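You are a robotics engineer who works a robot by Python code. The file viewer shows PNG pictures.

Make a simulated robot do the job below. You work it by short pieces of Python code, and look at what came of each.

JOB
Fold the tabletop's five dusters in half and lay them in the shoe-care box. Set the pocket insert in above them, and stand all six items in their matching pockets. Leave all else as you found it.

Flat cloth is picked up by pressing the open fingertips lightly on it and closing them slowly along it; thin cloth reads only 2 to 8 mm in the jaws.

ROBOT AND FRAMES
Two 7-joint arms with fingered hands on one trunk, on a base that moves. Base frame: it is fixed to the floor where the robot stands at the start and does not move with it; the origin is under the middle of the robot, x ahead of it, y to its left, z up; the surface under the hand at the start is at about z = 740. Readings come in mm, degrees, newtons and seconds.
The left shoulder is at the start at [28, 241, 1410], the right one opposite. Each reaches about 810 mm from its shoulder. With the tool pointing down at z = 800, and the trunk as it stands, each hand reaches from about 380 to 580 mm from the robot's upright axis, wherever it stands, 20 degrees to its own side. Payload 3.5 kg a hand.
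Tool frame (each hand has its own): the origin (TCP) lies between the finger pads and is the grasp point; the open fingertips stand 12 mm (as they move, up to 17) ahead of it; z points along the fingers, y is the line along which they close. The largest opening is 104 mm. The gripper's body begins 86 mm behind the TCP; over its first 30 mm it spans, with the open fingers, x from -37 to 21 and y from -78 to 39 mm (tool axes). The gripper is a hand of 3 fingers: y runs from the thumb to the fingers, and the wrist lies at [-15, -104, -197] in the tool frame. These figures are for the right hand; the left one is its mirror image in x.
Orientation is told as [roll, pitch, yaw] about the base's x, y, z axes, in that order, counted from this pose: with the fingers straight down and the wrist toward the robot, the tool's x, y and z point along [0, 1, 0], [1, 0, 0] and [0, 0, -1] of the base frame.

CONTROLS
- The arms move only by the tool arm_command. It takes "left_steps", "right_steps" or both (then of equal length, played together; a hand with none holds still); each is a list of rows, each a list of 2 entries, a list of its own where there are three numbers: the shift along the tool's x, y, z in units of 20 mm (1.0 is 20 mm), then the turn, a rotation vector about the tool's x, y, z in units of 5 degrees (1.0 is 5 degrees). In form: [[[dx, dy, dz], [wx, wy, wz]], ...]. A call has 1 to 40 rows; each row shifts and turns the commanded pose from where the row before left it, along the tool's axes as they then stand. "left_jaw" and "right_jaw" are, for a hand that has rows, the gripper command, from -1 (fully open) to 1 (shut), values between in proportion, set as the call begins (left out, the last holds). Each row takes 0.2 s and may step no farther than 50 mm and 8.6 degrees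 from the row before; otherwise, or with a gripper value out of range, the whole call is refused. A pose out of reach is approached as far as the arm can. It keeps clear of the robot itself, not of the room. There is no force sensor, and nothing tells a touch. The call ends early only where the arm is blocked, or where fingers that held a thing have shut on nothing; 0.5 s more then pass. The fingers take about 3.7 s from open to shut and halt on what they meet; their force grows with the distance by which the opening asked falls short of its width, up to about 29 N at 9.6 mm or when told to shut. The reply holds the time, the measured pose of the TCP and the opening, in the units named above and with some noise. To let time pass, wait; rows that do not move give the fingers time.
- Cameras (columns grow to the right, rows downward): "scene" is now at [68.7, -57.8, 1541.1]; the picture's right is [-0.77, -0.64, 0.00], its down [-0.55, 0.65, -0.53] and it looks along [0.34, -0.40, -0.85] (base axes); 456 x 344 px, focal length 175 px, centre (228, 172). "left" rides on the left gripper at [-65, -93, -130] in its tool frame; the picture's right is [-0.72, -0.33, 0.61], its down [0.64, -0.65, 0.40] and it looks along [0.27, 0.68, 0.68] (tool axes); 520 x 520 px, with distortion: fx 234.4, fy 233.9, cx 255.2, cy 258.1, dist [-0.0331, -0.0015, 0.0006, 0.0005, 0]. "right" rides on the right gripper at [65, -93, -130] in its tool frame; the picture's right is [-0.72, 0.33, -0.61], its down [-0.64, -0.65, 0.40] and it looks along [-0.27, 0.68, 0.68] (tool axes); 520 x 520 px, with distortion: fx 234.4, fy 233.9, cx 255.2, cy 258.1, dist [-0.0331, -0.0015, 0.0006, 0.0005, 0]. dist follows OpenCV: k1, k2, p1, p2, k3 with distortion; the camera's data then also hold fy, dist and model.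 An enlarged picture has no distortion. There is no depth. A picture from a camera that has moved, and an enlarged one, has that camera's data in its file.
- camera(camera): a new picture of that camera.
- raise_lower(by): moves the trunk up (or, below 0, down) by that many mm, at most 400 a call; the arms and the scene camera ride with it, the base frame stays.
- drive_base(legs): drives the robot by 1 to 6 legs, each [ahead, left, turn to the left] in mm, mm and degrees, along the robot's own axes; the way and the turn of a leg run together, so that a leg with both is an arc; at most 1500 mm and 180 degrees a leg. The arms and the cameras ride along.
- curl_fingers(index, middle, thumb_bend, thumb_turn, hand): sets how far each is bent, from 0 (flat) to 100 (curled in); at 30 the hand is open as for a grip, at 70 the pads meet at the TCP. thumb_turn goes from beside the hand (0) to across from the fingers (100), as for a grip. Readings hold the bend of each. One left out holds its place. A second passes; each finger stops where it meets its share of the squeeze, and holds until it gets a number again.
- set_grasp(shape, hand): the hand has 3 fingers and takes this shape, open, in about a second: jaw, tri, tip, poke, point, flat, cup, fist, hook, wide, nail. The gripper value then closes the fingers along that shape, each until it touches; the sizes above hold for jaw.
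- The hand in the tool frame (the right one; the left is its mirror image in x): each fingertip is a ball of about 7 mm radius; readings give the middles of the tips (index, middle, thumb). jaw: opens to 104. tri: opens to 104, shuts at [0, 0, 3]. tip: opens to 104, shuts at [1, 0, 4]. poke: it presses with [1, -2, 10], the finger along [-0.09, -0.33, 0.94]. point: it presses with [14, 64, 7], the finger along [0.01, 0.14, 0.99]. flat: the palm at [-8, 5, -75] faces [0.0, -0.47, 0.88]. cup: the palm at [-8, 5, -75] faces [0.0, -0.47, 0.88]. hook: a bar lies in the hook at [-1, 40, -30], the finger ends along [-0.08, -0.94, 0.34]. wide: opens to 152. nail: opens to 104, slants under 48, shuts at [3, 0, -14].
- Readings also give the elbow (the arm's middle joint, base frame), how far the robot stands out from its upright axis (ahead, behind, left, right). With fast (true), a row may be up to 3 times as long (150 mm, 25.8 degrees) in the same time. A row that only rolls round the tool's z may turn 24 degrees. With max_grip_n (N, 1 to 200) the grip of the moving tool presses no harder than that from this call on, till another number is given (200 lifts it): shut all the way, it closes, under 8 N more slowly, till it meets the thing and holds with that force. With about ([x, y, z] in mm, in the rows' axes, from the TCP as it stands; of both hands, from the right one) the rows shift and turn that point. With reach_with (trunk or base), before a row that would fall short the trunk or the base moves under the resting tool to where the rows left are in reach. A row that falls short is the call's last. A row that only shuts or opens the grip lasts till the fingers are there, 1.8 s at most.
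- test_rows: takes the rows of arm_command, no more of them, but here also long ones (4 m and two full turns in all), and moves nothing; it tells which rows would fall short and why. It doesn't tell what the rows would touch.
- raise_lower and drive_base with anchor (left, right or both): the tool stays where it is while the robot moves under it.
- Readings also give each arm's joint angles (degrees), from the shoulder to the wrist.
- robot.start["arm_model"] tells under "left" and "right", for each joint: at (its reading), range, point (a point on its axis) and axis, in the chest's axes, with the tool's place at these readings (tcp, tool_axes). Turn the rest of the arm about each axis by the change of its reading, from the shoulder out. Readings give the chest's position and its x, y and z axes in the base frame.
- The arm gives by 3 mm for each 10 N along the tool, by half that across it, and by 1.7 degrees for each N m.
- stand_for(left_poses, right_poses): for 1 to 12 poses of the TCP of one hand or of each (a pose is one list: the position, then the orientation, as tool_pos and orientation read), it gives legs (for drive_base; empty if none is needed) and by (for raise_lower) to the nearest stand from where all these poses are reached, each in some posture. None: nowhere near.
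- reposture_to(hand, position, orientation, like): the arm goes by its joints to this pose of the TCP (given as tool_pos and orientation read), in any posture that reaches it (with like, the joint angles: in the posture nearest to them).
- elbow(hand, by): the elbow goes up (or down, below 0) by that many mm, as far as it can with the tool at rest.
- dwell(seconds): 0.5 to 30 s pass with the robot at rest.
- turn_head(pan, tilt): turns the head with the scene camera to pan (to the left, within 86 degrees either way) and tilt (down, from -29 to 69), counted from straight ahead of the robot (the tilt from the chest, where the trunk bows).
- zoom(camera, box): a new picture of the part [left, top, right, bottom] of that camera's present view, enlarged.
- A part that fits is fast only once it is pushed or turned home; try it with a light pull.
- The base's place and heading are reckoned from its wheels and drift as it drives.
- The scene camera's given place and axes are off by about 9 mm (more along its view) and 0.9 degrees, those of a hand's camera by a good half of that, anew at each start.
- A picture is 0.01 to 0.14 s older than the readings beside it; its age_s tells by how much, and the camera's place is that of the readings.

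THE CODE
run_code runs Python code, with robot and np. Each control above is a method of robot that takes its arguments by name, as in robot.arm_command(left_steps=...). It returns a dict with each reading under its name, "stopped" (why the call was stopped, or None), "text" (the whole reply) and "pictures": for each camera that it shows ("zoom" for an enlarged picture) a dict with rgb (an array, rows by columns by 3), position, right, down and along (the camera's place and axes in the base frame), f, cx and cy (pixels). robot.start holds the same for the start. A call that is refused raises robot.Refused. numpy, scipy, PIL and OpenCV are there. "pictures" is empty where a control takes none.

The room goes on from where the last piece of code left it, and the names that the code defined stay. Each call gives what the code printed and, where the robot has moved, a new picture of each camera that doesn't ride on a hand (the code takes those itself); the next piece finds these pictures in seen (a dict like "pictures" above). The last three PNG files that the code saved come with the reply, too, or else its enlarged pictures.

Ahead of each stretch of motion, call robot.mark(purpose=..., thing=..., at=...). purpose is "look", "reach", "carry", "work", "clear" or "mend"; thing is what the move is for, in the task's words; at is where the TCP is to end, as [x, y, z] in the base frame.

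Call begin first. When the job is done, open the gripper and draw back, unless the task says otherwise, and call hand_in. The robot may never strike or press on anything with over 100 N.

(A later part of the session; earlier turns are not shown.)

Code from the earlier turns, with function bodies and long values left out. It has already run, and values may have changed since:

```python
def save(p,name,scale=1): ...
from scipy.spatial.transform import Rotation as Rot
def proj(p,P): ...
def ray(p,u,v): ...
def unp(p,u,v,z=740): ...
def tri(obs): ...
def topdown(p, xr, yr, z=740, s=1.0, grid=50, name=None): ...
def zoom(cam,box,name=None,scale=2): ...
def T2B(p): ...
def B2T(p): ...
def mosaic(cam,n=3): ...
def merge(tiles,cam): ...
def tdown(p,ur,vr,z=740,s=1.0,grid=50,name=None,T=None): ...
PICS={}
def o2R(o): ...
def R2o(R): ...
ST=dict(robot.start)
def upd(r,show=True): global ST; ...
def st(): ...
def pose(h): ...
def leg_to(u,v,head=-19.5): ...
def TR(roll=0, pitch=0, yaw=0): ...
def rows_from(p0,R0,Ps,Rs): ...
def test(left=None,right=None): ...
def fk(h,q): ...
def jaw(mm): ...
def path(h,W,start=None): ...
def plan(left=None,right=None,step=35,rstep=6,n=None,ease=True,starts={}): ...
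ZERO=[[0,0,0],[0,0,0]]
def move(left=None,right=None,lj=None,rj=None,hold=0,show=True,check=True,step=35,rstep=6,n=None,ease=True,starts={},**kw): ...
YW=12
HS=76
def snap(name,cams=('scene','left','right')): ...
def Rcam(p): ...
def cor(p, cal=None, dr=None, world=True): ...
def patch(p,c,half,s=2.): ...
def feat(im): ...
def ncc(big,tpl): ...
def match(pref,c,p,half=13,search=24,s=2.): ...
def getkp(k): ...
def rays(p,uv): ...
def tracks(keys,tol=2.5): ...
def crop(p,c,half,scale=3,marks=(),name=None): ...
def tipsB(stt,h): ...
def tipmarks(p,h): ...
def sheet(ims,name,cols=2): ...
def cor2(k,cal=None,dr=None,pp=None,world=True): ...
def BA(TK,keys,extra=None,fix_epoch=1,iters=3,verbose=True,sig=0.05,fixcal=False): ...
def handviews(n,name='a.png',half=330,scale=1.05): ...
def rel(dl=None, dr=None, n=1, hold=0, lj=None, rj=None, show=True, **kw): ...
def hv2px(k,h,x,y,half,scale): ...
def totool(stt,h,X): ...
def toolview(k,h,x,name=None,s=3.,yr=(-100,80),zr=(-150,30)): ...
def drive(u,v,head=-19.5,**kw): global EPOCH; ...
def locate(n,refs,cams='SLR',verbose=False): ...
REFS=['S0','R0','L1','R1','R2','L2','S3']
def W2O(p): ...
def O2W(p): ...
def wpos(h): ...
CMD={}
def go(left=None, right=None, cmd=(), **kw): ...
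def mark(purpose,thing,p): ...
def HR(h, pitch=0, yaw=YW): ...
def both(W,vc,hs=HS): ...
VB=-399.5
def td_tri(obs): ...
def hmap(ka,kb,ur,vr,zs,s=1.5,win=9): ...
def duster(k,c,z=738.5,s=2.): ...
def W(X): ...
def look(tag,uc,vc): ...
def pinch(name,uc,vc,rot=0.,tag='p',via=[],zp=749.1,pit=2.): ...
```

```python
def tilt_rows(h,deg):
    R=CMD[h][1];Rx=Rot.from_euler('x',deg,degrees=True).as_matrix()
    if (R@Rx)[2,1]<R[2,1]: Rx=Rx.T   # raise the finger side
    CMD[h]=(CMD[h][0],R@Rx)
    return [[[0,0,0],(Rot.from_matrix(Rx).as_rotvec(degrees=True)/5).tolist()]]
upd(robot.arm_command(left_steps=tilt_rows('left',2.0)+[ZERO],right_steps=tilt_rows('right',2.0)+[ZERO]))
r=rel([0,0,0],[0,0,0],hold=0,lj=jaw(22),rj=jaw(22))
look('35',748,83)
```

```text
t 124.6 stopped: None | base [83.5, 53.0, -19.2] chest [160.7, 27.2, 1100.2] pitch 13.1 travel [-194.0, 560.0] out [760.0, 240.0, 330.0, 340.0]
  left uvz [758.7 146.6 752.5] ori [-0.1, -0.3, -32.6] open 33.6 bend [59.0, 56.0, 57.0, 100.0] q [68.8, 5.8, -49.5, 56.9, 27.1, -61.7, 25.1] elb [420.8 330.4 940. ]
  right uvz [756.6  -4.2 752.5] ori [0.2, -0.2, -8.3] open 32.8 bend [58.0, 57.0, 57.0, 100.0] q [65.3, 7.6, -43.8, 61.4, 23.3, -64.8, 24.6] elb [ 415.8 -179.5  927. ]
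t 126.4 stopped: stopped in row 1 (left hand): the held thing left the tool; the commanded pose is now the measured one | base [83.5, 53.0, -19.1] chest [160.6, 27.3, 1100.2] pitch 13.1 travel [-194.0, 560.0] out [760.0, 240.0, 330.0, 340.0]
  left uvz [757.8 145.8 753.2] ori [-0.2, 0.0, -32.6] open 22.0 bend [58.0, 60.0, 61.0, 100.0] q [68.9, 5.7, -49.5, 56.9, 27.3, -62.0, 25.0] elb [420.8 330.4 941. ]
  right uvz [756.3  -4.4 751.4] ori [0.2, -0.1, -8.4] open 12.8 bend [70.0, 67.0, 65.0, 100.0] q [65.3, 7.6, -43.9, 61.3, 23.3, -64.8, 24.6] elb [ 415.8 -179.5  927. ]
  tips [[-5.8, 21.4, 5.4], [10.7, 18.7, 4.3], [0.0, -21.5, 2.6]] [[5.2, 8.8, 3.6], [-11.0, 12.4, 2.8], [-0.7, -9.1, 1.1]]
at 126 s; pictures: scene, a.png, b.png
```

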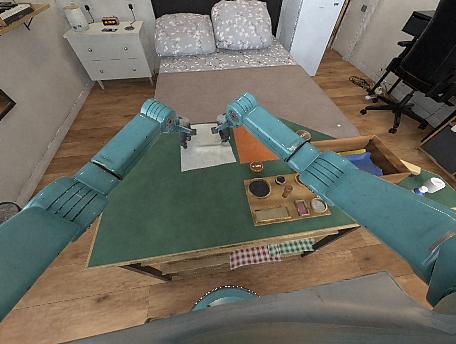

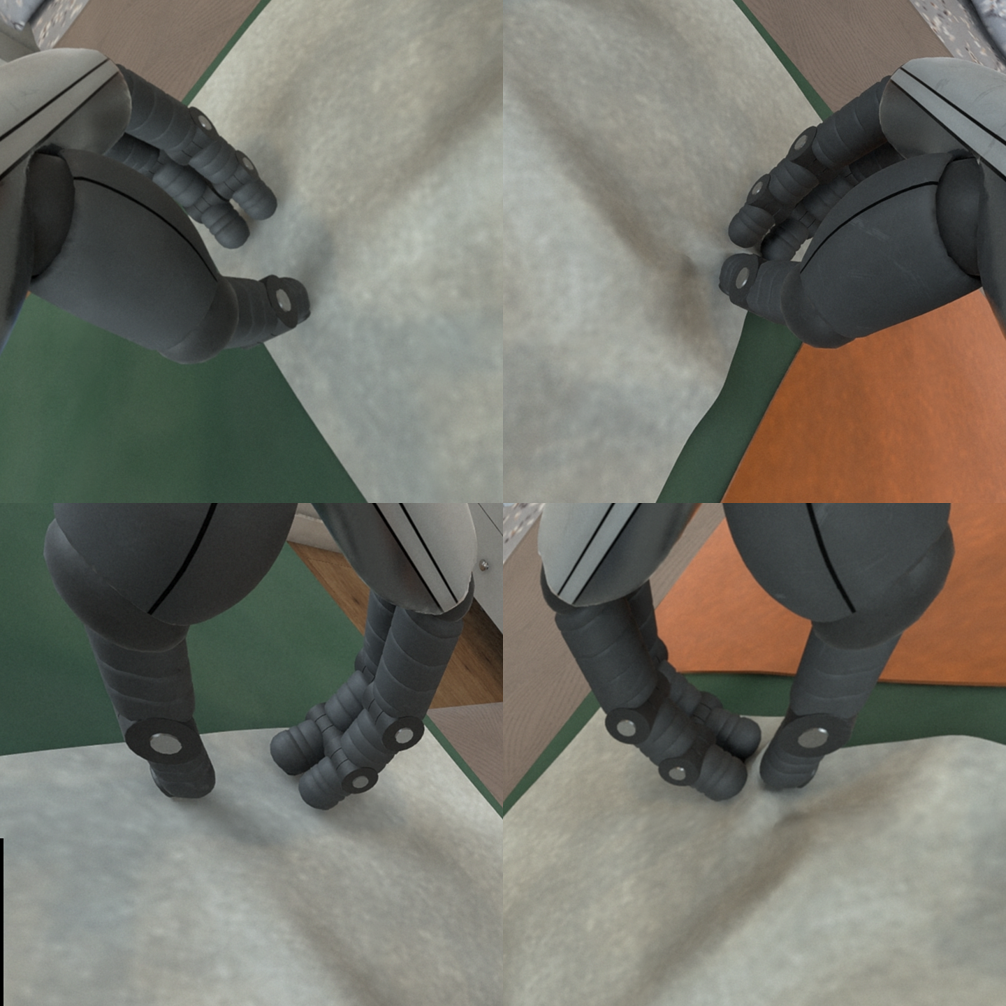

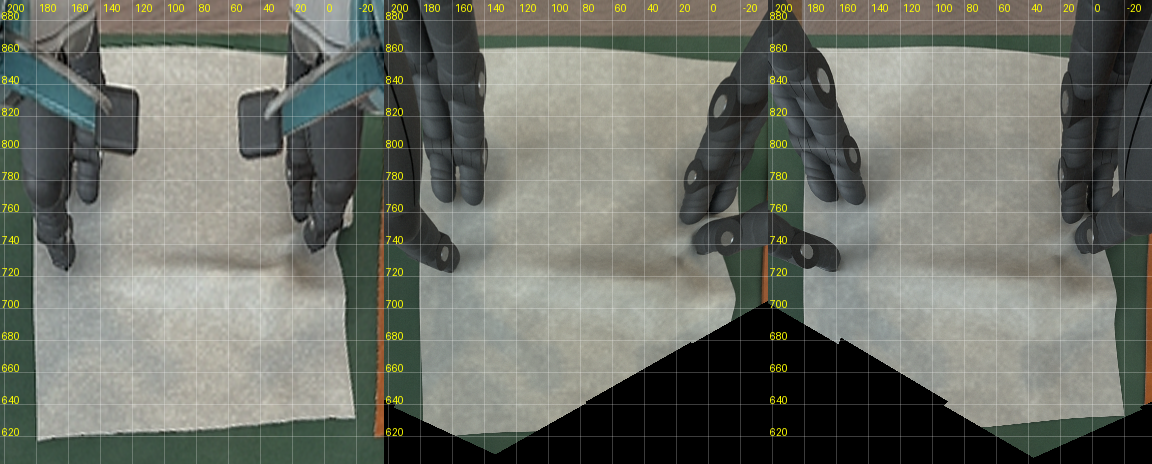

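```python
mark('mend','white duster',[746,83,752])
pl,pr=wpos('left'),wpos('right');print(pl,pr)
r=rel([0,0,9],[0,0,9],hold=5,lj=jaw(53),rj=jaw(53))
look('36',748,83)
sheet([tdown(cor2(k+'36'),(600,890),(-40,210),z=738.5,s=2,grid=20) for k in 'SLR'],'b.png',3)
```

```text
[748.2 158.3 753.2] [747.8   8.1 751.4]
t 127.8 stopped: None | base [83.5, 53.0, -19.1] chest [161.3, 26.9, 1100.1] pitch 13.2 travel [-194.0, 560.0] out [770.0, 240.0, 330.0, 340.0]
  left uvz [757.8 145.9 760.3] ori [-0.2, 0.1, -32.6] open 53.2 bend [49.0, 50.0, 49.0, 100.0] q [69.3, 5.9, -49.2, 58.0, 27.5, -63.4, 25.1] elb [421.4 331.7 943. ]
  right uvz [756.1  -4.4 758.9] ori [0.2, 0.0, -8.4] open 52.0 bend [50.0, 50.0, 50.0, 100.0] q [65.6, 7.9, -43.6, 62.6, 23.4, -66.2, 24.8] elb [ 416.1 -180.5  928. ]
  tips [[-5.8, 34.7, 4.3], [10.1, 33.4, 4.4], [-0.3, -34.6, 3.2]] [[5.6, 32.7, 4.1], [-10.8, 33.8, 4.7], [-0.5, -34.9, 3.2]]
at 128 s; pictures: scene, a.png, b.png
```

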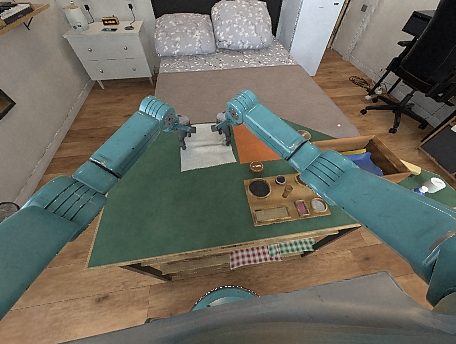

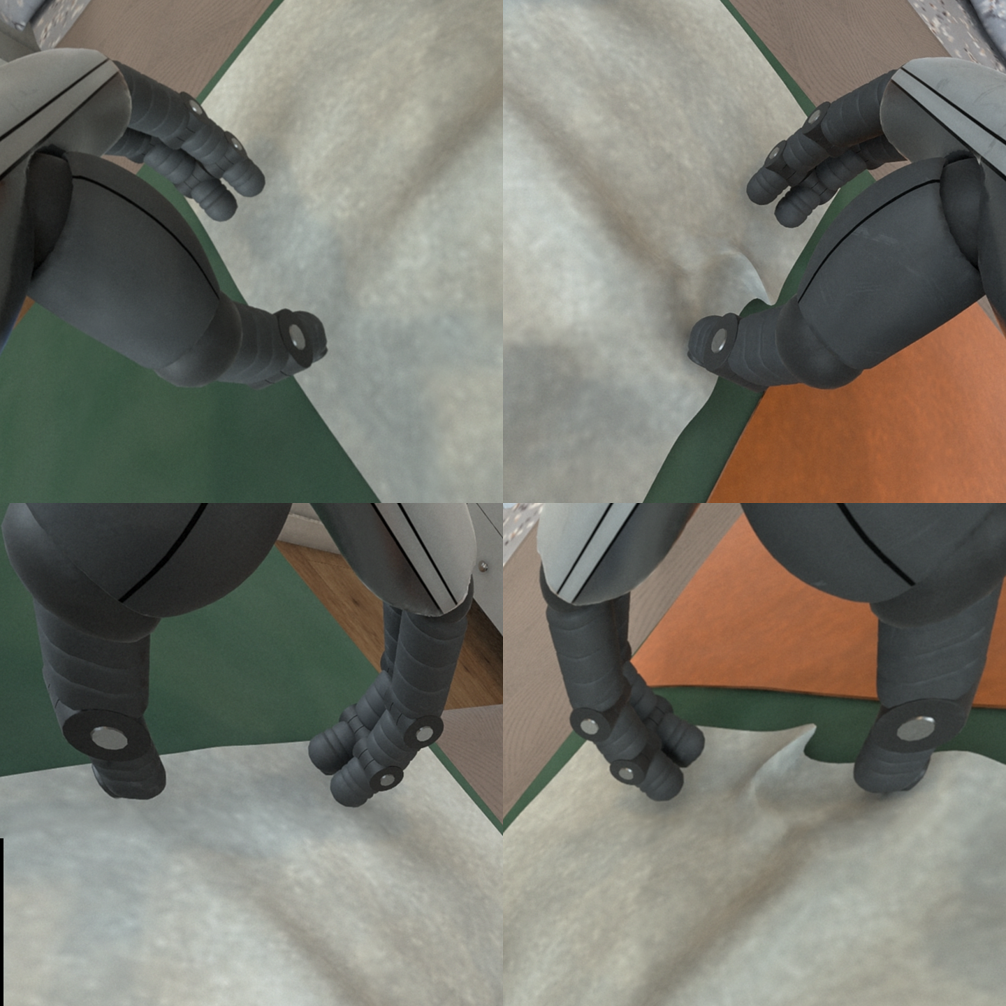

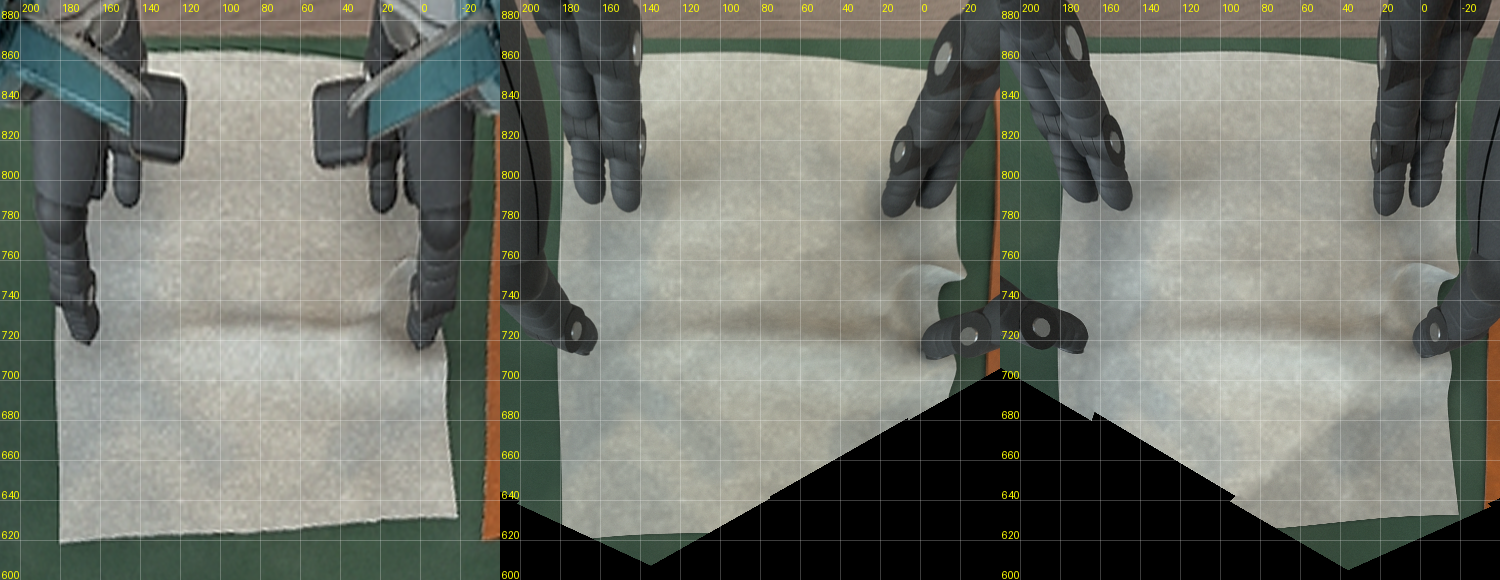

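```python
def tipR(R,pit):
    Rx=Rot.from_euler('x',abs(pit),degrees=True).as_matrix()
    if ((R@Rx)[2,1]-R[2,1])*pit>0: Rx=Rx.T
    return R@Rx
mark('work','white duster (pinch the middle line)',[743.5,82,751])
Rl,Rr=tipR(HR('left'),0.6),tipR(HR('right'),0.6)
go(left=[([743.5,157.5,757],Rl),([743.5,157.5,749.4],Rl)],right=[([743.5,7.5,757],Rr),([743.5,7.5,749.4],Rr)],step=6,rj=jaw(46))
print(ST['left_fingertips'],ST['right_fingertips'])
def squeeze(mm,wait=1.2,hands=('left','right')):
    d=[0,0,-0.2]
    r=rel(d if 'left' in hands else None,d if 'right' in hands else None,lj=jaw(mm) if 'left' in hands else None,rj=jaw(mm) if 'right' in hands else None)
    for h in hands: CMD[h]=(CMD[h][0]+d,CMD[h][1])
    if wait: upd(robot.dwell(seconds=wait));print('  tips',ST['left_fingertips'],ST['right_fingertips'])
squeeze(24,0.8)
look('37',744,82)
```

```text
t 129.3 stopped: None | base [83.5, 53.0, -19.2] chest [160.5, 27.2, 1100.3] pitch 13.1 travel [-194.0, 560.0] out [760.0, 240.0, 330.0, 340.0]
  left uvz [753.8 145.2 752.5] ori [-0.2, 0.2, -32.1] open 52.8 bend [50.0, 50.0, 49.0, 100.0] q [68.3, 5.8, -49.4, 58.1, 26.5, -63.1, 26.1] elb [419.6 331.  938. ]
  right uvz [752.7  -4.9 752.5] ori [-0.1, 0.3, -7.9] open 46.0 bend [52.0, 53.0, 52.0, 100.0] q [65.0, 7.9, -43.9, 62.5, 23.4, -65.8, 24.3] elb [ 414.2 -181.1  926. ]
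   err left [0.7 0.2 3.1]
   err right [0.7 0.1 3.1]
[[-5.1, 33.5, 5.0], [11.0, 32.4, 3.7], [-0.3, -34.6, 3.2]] [[6.5, 30.4, 4.4], [-11.2, 31.0, 3.1], [-0.4, -31.0, 3.5]]
t 130.6 stopped: None | base [83.5, 53.0, -19.1] chest [160.8, 27.1, 1100.2] pitch 13.1 travel [-194.0, 560.0] out [750.0, 240.0, 330.0, 340.0]
  left uvz [753.7 144.2 751.6] ori [-0.3, 0.4, -32.2] open 17.2 bend [71.0, 70.0, 65.0, 100.0] q [68.4, 5.7, -49.4, 57.8, 26.7, -63.0, 26.0] elb [419.9 330.1 939. ]
  right uvz [752.4  -4.6 750.9] ori [-0.1, 0.5, -7.8] open 14.8 bend [70.0, 67.0, 66.0, 100.0] q [65.0, 7.8, -43.9, 62.2, 23.5, -65.7, 24.2] elb [ 414.2 -181.1  925. ]
  tips [[-5.7, 8.8, 0.6], [10.5, 10.6, 1.6], [-1.9, -0.1, -3.0]] [[6.1, 10.0, 2.2], [-10.9, 12.3, 1.7], [0.8, -4.5, -1.3]]
t 131.4 stopped: None | base [83.5, 53.0, -19.1] chest [160.2, 27.5, 1100.3] pitch 13.1 travel [-194.0, 560.0] out [750.0, 240.0, 330.0, 340.0]
  left uvz [752.7 144.7 752.4] ori [-0.2, 0.4, -32.2] open 26.4 bend [60.0, 60.0, 59.0, 100.0] q [68.3, 5.8, -49.4, 58.2, 26.7, -63.2, 26.1] elb [419.6 331.  938. ]
  right uvz [752.1  -4.7 752. ] ori [-0.1, 0.4, -7.9] open 12.4 bend [68.0, 66.0, 66.0, 100.0] q [65.0, 7.9, -43.9, 62.2, 23.5, -65.8, 24.2] elb [ 414.2 -181.1  926. ]
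  tips [[-6.1, 21.2, 3.8], [10.7, 21.1, 3.7], [0.5, -21.7, 2.6]] [[5.8, 10.2, 2.9], [-10.9, 13.5, 3.0], [-0.4, -10.6, 2.2]]
at 132 s; pictures: scene, a.png, b.png
```

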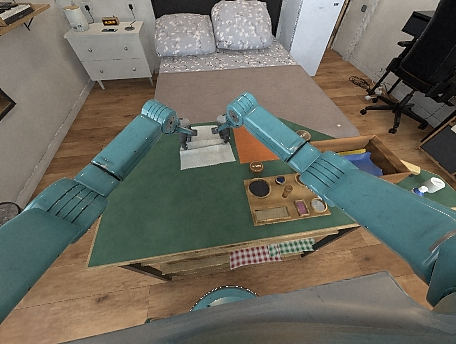

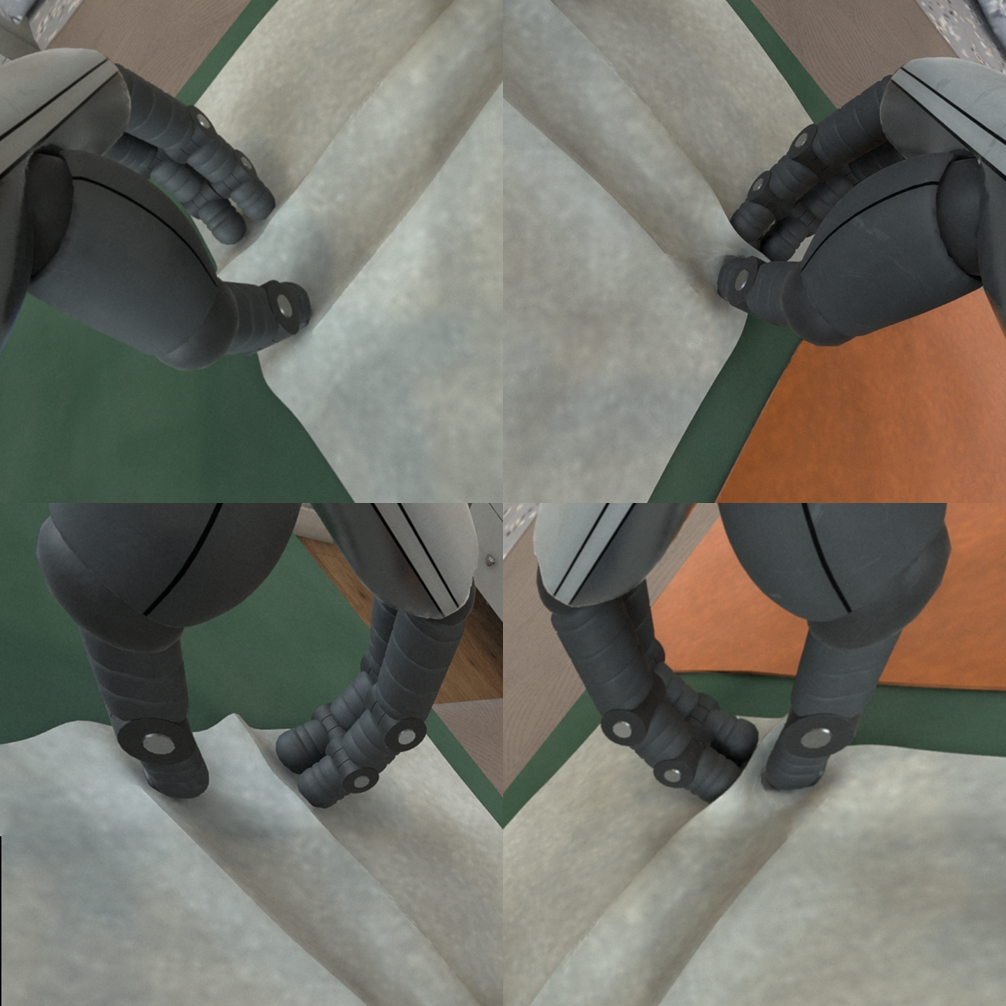

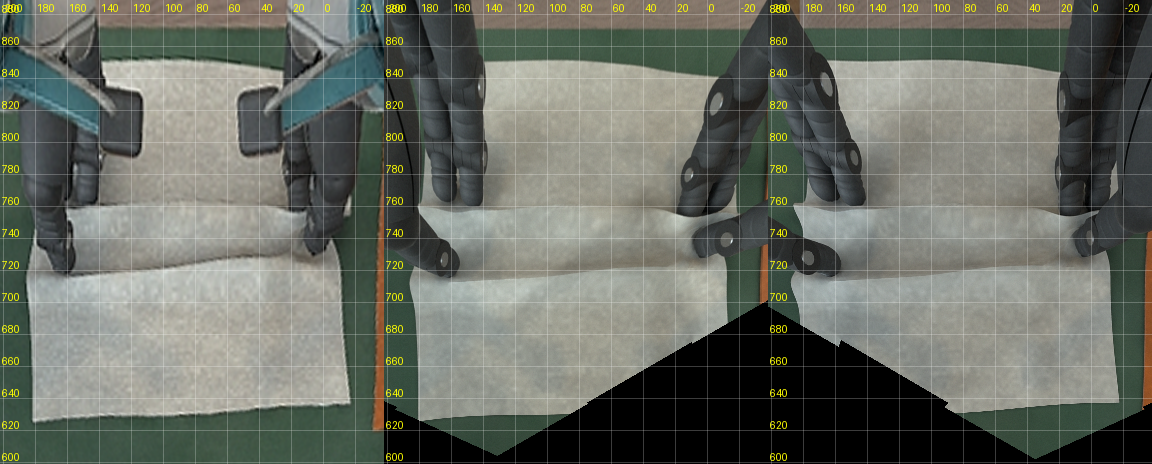

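```python
upd(robot.arm_command(left_steps=tilt_rows('left',0.9),right_steps=tilt_rows('right',0.9),left_jaw=1,right_jaw=1))
print(ST['left_fingertips'],ST['right_fingertips'])
look('38',744,82)
```

```text
t 132.2 stopped: None | base [83.5, 53.0, -19.1] chest [160.5, 27.5, 1100.2] pitch 13.1 travel [-194.0, 560.0] out [750.0, 240.0, 330.0, 340.0]
  left uvz [753.1 144.8 752.9] ori [-0.2, -0.4, -32.2] open 26.0 bend [56.0, 60.0, 61.0, 100.0] q [67.9, 6.2, -49.4, 59.2, 26.0, -62.9, 26.5] elb [418.  332.6 936. ]
  right uvz [751.6  -4.6 751.2] ori [0.2, -0.4, -7.8] open 8.4 bend [70.0, 69.0, 68.0, 100.0] q [64.2, 8.4, -43.8, 63.5, 23.2, -65.2, 24.6] elb [ 411.7 -183.1  922. ]
[[-6.4, 24.8, 4.8], [11.1, 19.7, 4.0], [0.0, -20.5, 2.9]] [[4.0, 8.2, 3.0], [-11.9, 10.1, 2.8], [0.2, -5.7, 0.4]]
at 132 s; pictures: scene, a.png, b.png
```

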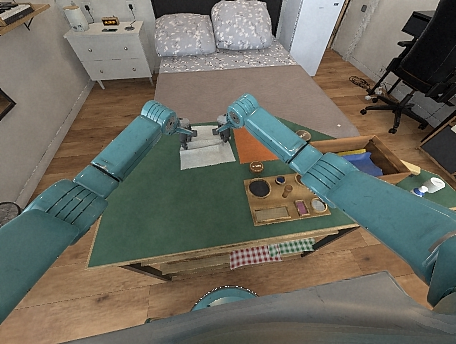

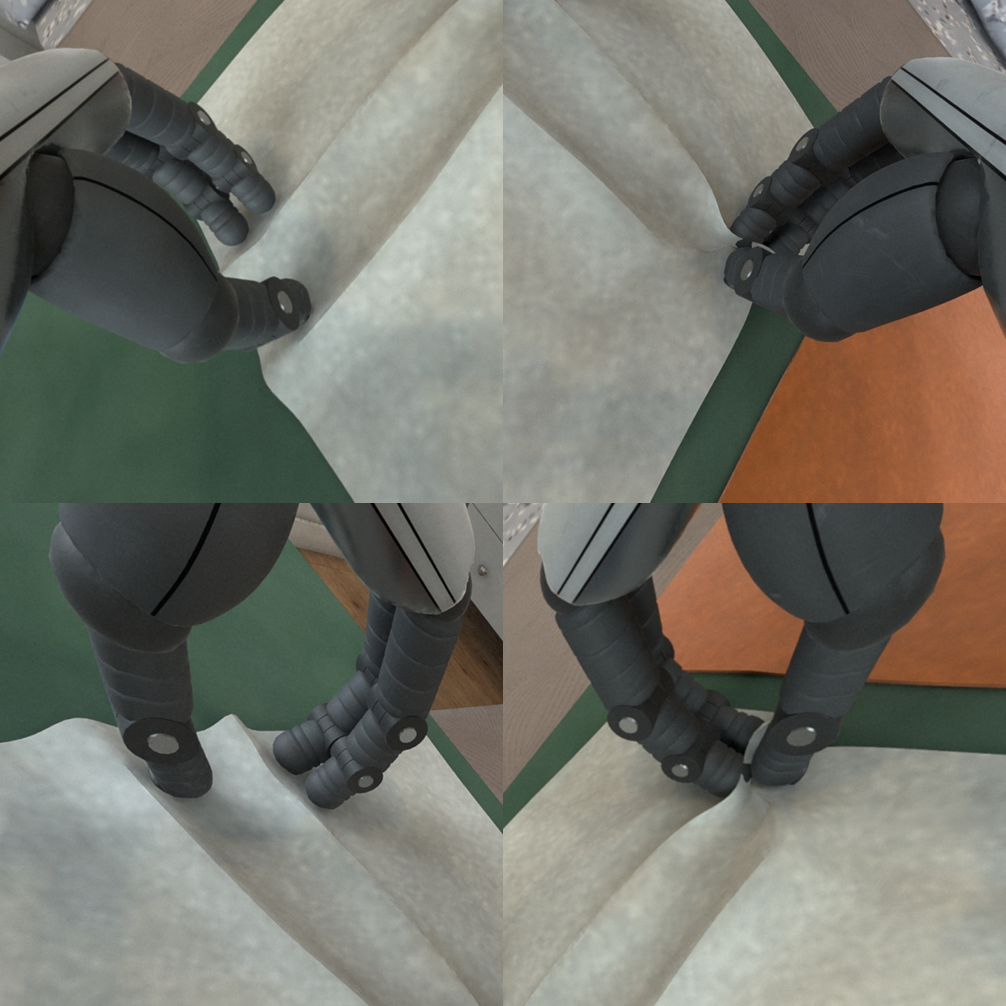

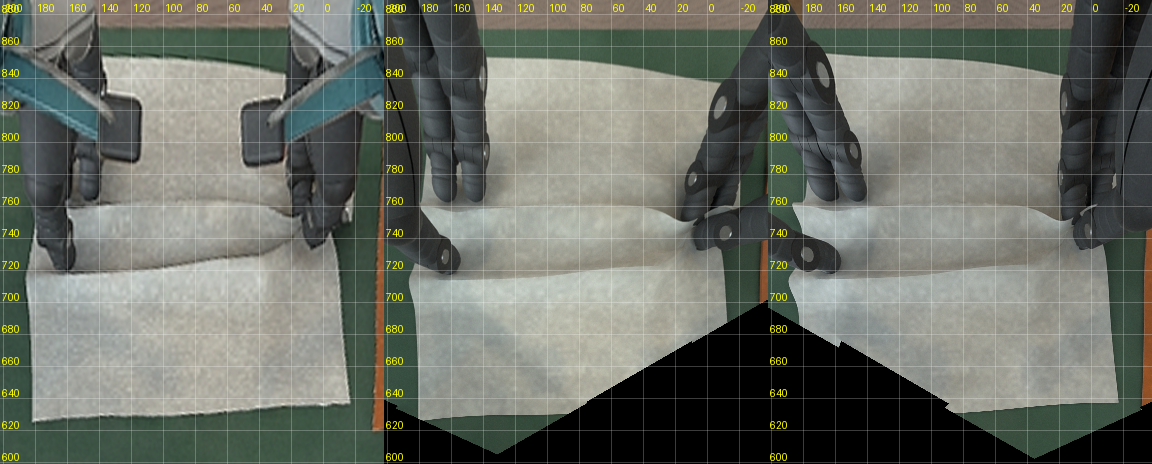

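```python
r=rel([0,0,1.0],None);CMD['left']=(CMD['left'][0]+[0,0,1.0],CMD['left'][1])
upd(robot.dwell(seconds=0.8));print(ST['left_fingertips'],ST['right_fingertips'])
look('39',744,82)
```

```text
t 132.9 stopped: None | base [83.5, 52.9, -19.2] chest [160.6, 27.1, 1100.2] pitch 13.1 travel [-194.0, 560.0] out [750.0, 240.0, 330.0, 340.0]
  left uvz [753.5 144.1 752.5] ori [-0.2, -0.7, -32.3] open 24.8 bend [61.0, 60.0, 61.0, 100.0] q [67.7, 6.3, -49.4, 59.5, 25.9, -62.6, 26.6] elb [417.6 333.5 935. ]
  right uvz [751.9  -5.4 751.6] ori [0.2, -0.4, -7.8] open 5.6 bend [70.0, 69.0, 68.0, 100.0] q [64.3, 8.4, -43.7, 63.6, 23.2, -65.3, 24.6] elb [ 412.1 -184.   923. ]
  tips [[-5.3, 18.9, 4.6], [11.1, 19.7, 4.0], [-0.7, -19.4, 2.5]] [[6.8, 7.9, 3.0], [-11.9, 10.1, 2.8], [0.4, -6.6, 0.6]]
t 133.7 stopped: None | base [83.5, 53.0, -19.1] chest [160.7, 27.1, 1100.2] pitch 13.1 travel [-194.0, 560.0] out [750.0, 240.0, 330.0, 340.0]
  left uvz [754.  144.2 752.8] ori [-0.2, -0.7, -32.3] open 23.6 bend [61.0, 60.0, 61.0, 100.0] q [67.8, 6.3, -49.4, 59.4, 25.9, -62.5, 26.5] elb [417.6 333.5 936. ]
  right uvz [752.3  -5.3 751.7] ori [0.2, -0.4, -7.8] open 4.8 bend [70.0, 69.0, 68.0, 100.0] q [64.3, 8.4, -43.7, 63.6, 23.1, -65.3, 24.6] elb [ 412.1 -184.   923. ]
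[[-5.3, 18.9, 4.6], [10.2, 19.0, 4.3], [-0.7, -19.4, 2.5]] [[4.2, 8.2, 2.5], [-9.7, 8.7, 2.7], [0.4, -6.6, 0.6]]
at 134 s; pictures: scene, a.png, b.png
```

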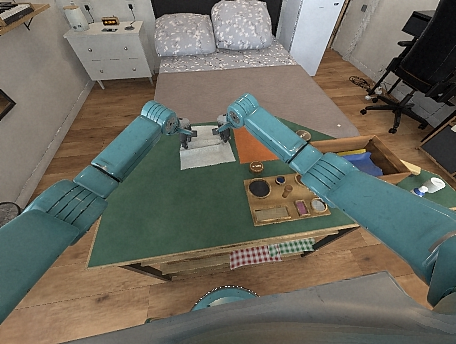

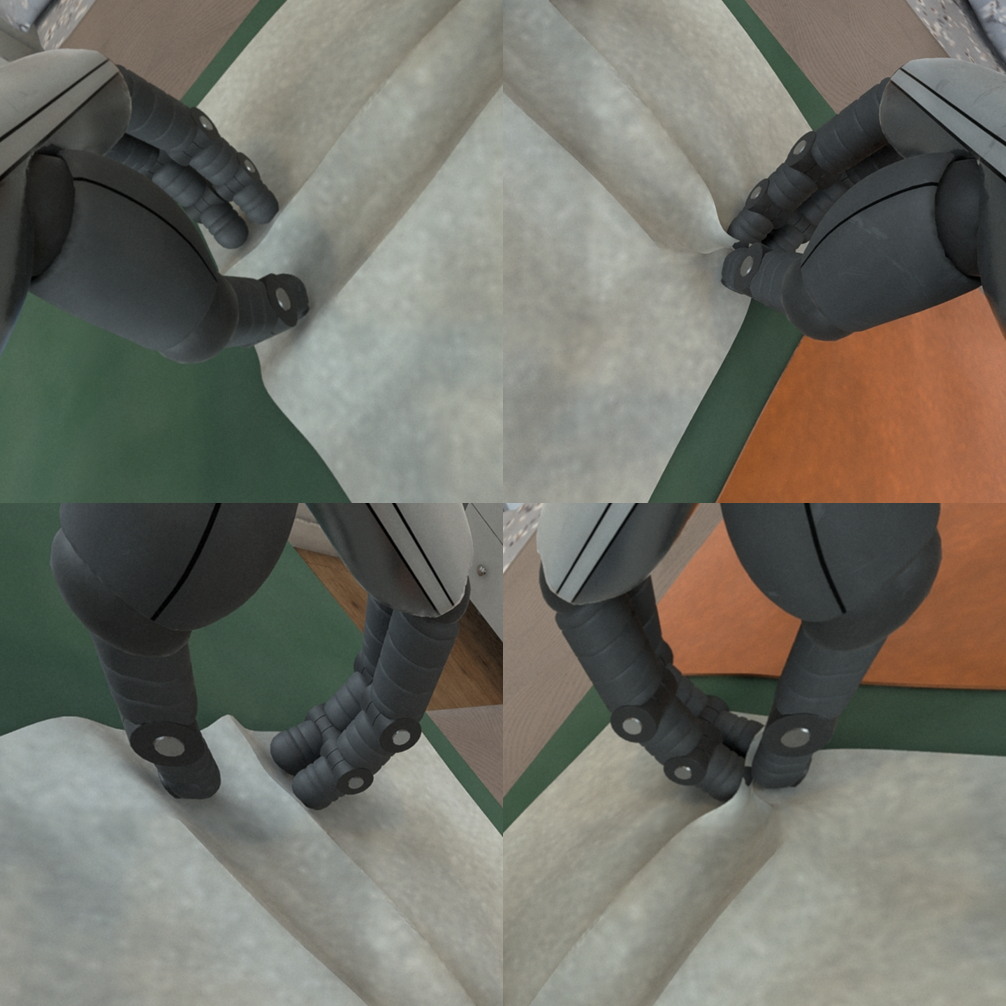

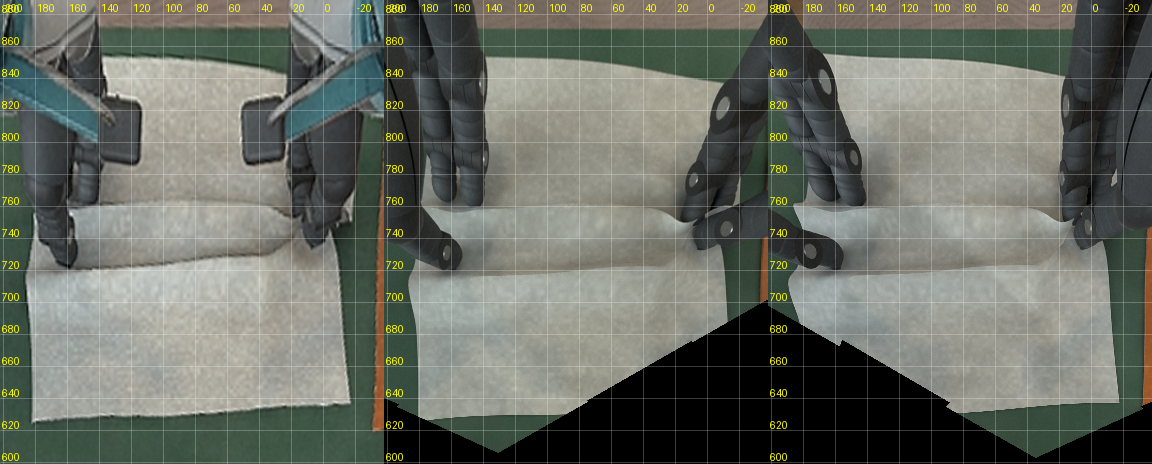

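```python
r=rel([0,0,1.0],None,lj=jaw(1));CMD['left']=(CMD['left'][0]+[0,0,1.0],CMD['left'][1])
upd(robot.dwell(seconds=0.8));print(ST['left_fingertips'],ST['right_fingertips'])
look('40',744,82)
```

```text
t 139.1 stopped: None | base [83.5, 53.0, -19.1] chest [160.8, 27.1, 1100.2] pitch 13.1 travel [-194.0, 560.0] out [750.0, 240.0, 330.0, 340.0]
  left uvz [753.1 144.9 752.8] ori [-0.1, -0.5, -32.3] open 24.0 bend [61.0, 61.0, 61.0, 100.0] q [67.7, 6.4, -49.4, 59.7, 25.9, -62.9, 26.6] elb [417.6 333.5 935. ]
  right uvz [752.3  -5.2 751.7] ori [0.2, -0.4, -7.8] open 4.8 bend [70.0, 69.0, 68.0, 100.0] q [64.3, 8.4, -43.7, 63.6, 23.1, -65.3, 24.6] elb [ 412.1 -184.   923. ]
  tips [[-5.3, 18.9, 4.6], [10.2, 19.0, 4.3], [-0.2, -20.6, 3.8]] [[4.9, 6.4, 3.7], [-9.7, 8.7, 2.7], [0.4, -6.6, 0.6]]
t 139.9 stopped: None | base [83.5, 53.0, -19.2] chest [160.8, 27.1, 1100.2] pitch 13.1 travel [-194.0, 560.0] out [750.0, 240.0, 330.0, 340.0]
  left uvz [753.1 144.9 752.5] ori [-0.1, -0.5, -32.2] open 25.2 bend [61.0, 61.0, 60.0, 100.0] q [67.7, 6.4, -49.4, 59.6, 25.9, -62.9, 26.6] elb [417.6 333.5 935. ]
  right uvz [752.3  -5.2 751.7] ori [0.2, -0.4, -7.8] open 4.8 bend [70.0, 69.0, 68.0, 100.0] q [64.3, 8.4, -43.7, 63.6, 23.1, -65.3, 24.6] elb [ 412.1 -184.   923. ]
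[[-5.3, 18.9, 4.6], [10.2, 19.0, 4.3], [-0.2, -20.6, 3.8]] [[4.9, 6.4, 3.7], [-9.7, 8.7, 2.7], [0.4, -6.6, 0.6]]
at 140 s; pictures: scene, a.png, b.png
```

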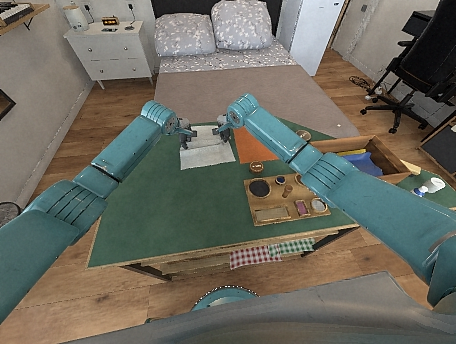

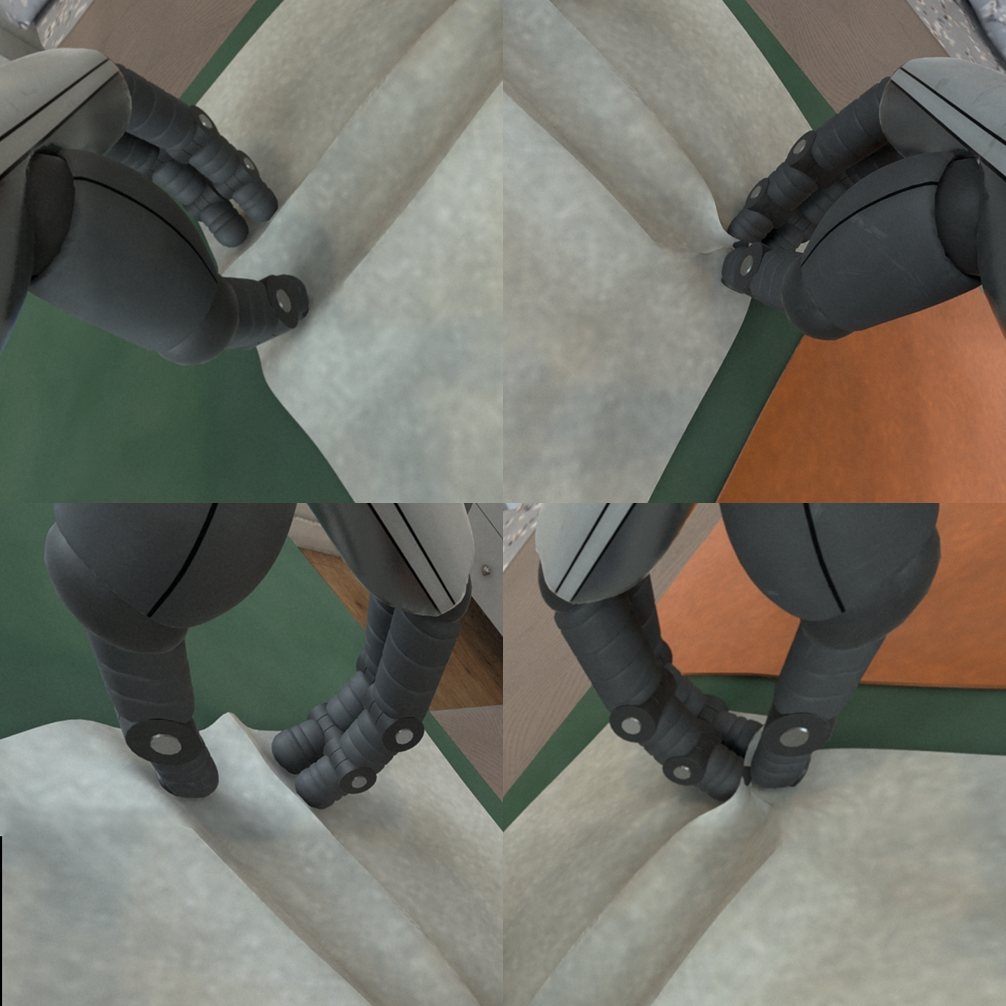

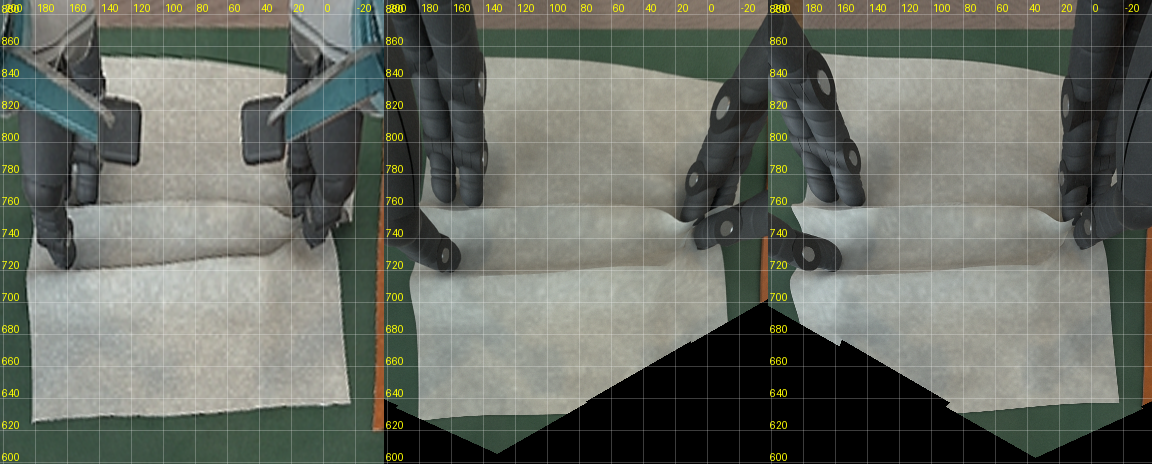

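```python
r=upd(robot.curl_fingers(index=72,middle=72,thumb_bend=72,hand='left'));print(r['text'][:400]);print(ST['left_fingertips'],ST['right_fingertips'])
look('41',744,82)
```

```text
t 140.8 stopped: None | base [83.5, 53.0, -19.2] chest [160.8, 27.1, 1100.2] pitch 13.1 travel [-194.0, 560.0] out [740.0, 240.0, 330.0, 340.0]
  left uvz [752.7 144.9 752.4] ori [-0.2, -0.5, -32.2] open 0.0 bend [70.0, 72.0, 71.0, 100.0] q [67.7, 6.4, -49.4, 59.7, 26.0, -62.9, 26.6] elb [417.6 333.5 935. ]
  right uvz [752.3  -5.2 751.7] ori [0.2, -0.4, -7.8] open 4.8 bend [70.0, 69.0, 68.0, 100.0] q [64.3, 8.4, -43.7, 63.6, 23.2, -65.3, 24.6] elb [ 412.1 -184.   923. ]
time_s: 140.8
left_tool_pos: [757.9, -114.7, 752.4]
left_orientation: [-0.2, -0.5, -32.2]
left_opening: 0.0
left_shape: fingers
left_bend: [70.0, 72.0, 71.0, 100.0]
left_fingertips: [[-6.1, 7.3, 2.5], [11.0, 3.4, 0.9], [-1.2, -7.2, 3.1]]
left_joint angles: [67.7, 6.4, -49.4, 59.7, 26.0, -62.9, 26.6]
left_elbow: [505.0, 175.0, 935.0]
right_tool_pos: [707.4, -256.0, 751.7]
right_orientation: [0.2, -
[[-6.1, 7.3, 2.5], [11.0, 3.4, 0.9], [-1.2, -7.2, 3.1]] [[5.0, 8.5, 3.0], [-9.7, 8.7, 2.7], [0.4, -6.6, 0.6]]
at 141 s; pictures: scene, a.png, b.png
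```

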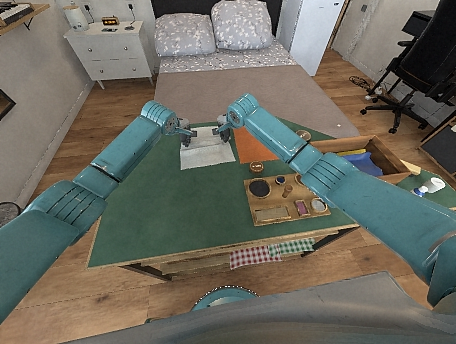

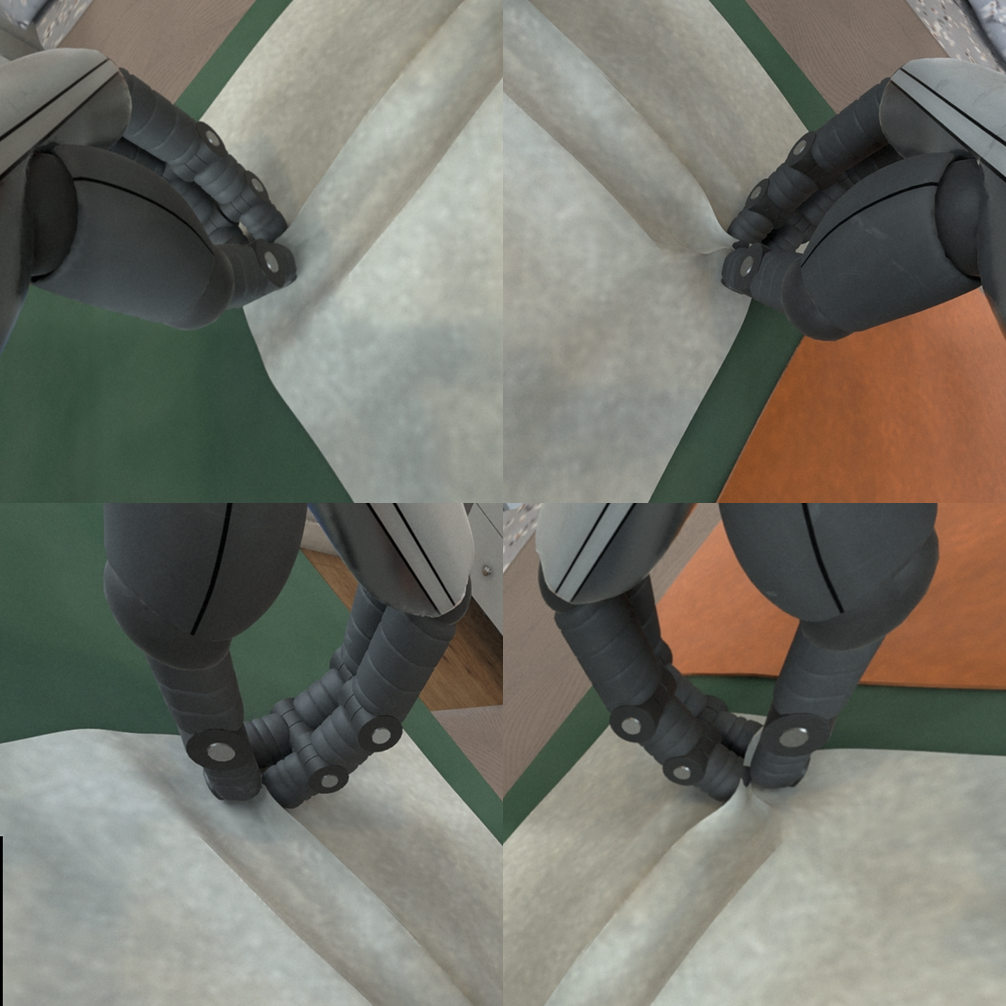

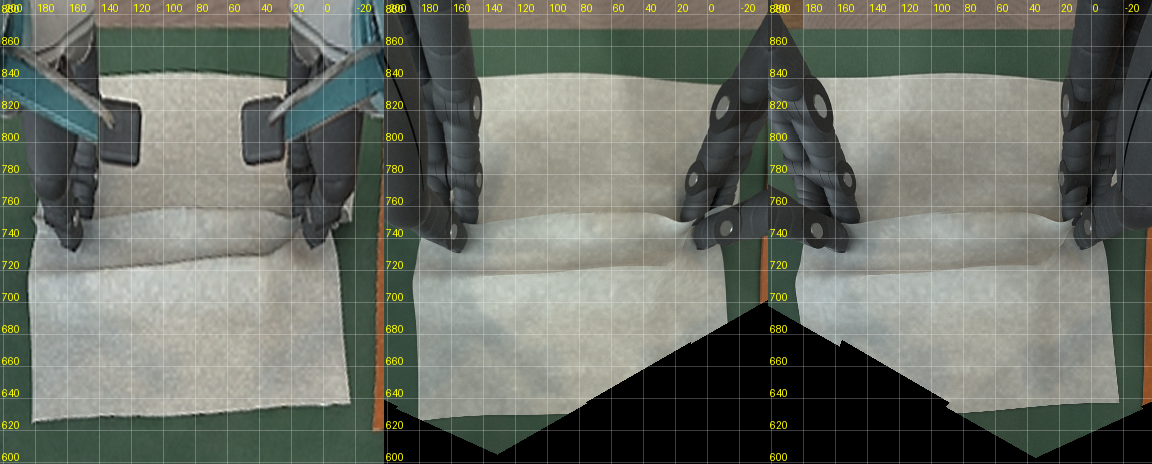

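```python
r=upd(robot.curl_fingers(index=76,middle=76,thumb_bend=76,hand='left'));print(ST['left_fingertips'])
mark('work','white duster (fold in half)',[660,82,942])
go(**both([(742,800,0),(715,880,0),(680,928,0),(660,940,0)],82.5,hs=75),cmd=('left','right'),step=26)
snap('42');handviews('42',half=600,scale=0.6)
crop(PICS['S42'],(720,560),350,1.6,name='b.png')
```

```text
t 141.9 stopped: None | base [83.5, 53.0, -19.1] chest [160.9, 27.2, 1100.2] pitch 13.1 travel [-194.0, 560.0] out [740.0, 240.0, 330.0, 340.0]
  left uvz [753.  145.4 752. ] ori [-0.2, -0.5, -32.2] open 0.0 bend [71.0, 75.0, 69.0, 100.0] q [67.6, 6.4, -49.4, 59.6, 25.9, -62.8, 26.6] elb [417.6 333.5 935. ]
  right uvz [752.3  -5.1 751.7] ori [0.2, -0.4, -7.8] open 4.8 bend [70.0, 69.0, 68.0, 100.0] q [64.3, 8.4, -43.7, 63.6, 23.2, -65.3, 24.6] elb [ 412.1 -184.   923. ]
[[-6.8, 6.1, 1.2], [10.4, -2.9, -6.0], [-2.2, -7.9, 2.2]]
t 144.5 stopped: None | base [83.5, 53.0, -19.1] chest [161.3, 26.9, 1100.0] pitch 13.2 travel [-194.0, 560.0] out [660.0, 240.0, 360.0, 360.0]
  left uvz [669.3 146.  939.9] ori [-0.2, -0.2, -32.2] open 0.0 bend [72.0, 76.0, 69.0, 100.0] q [75.9, 13.0, -43.5, 95.4, 33.6, -99.4, 36.4] elb [435.3 370.6 977. ]
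  right uvz [667.8  -4.3 940.4] ori [0.2, -0.4, -7.9] open 4.8 bend [70.0, 69.0, 68.0, 100.0] q [72.4, 13.7, -38.3, 98.5, 30.6, -102.5, 33.8] elb [ 431.9 -213.1  963. ]
   err left [-0.3  0.4 -0.1]
   err right [-0.8  0.1  0.4]
at 149 s; pictures: scene, a.png, b.png
```

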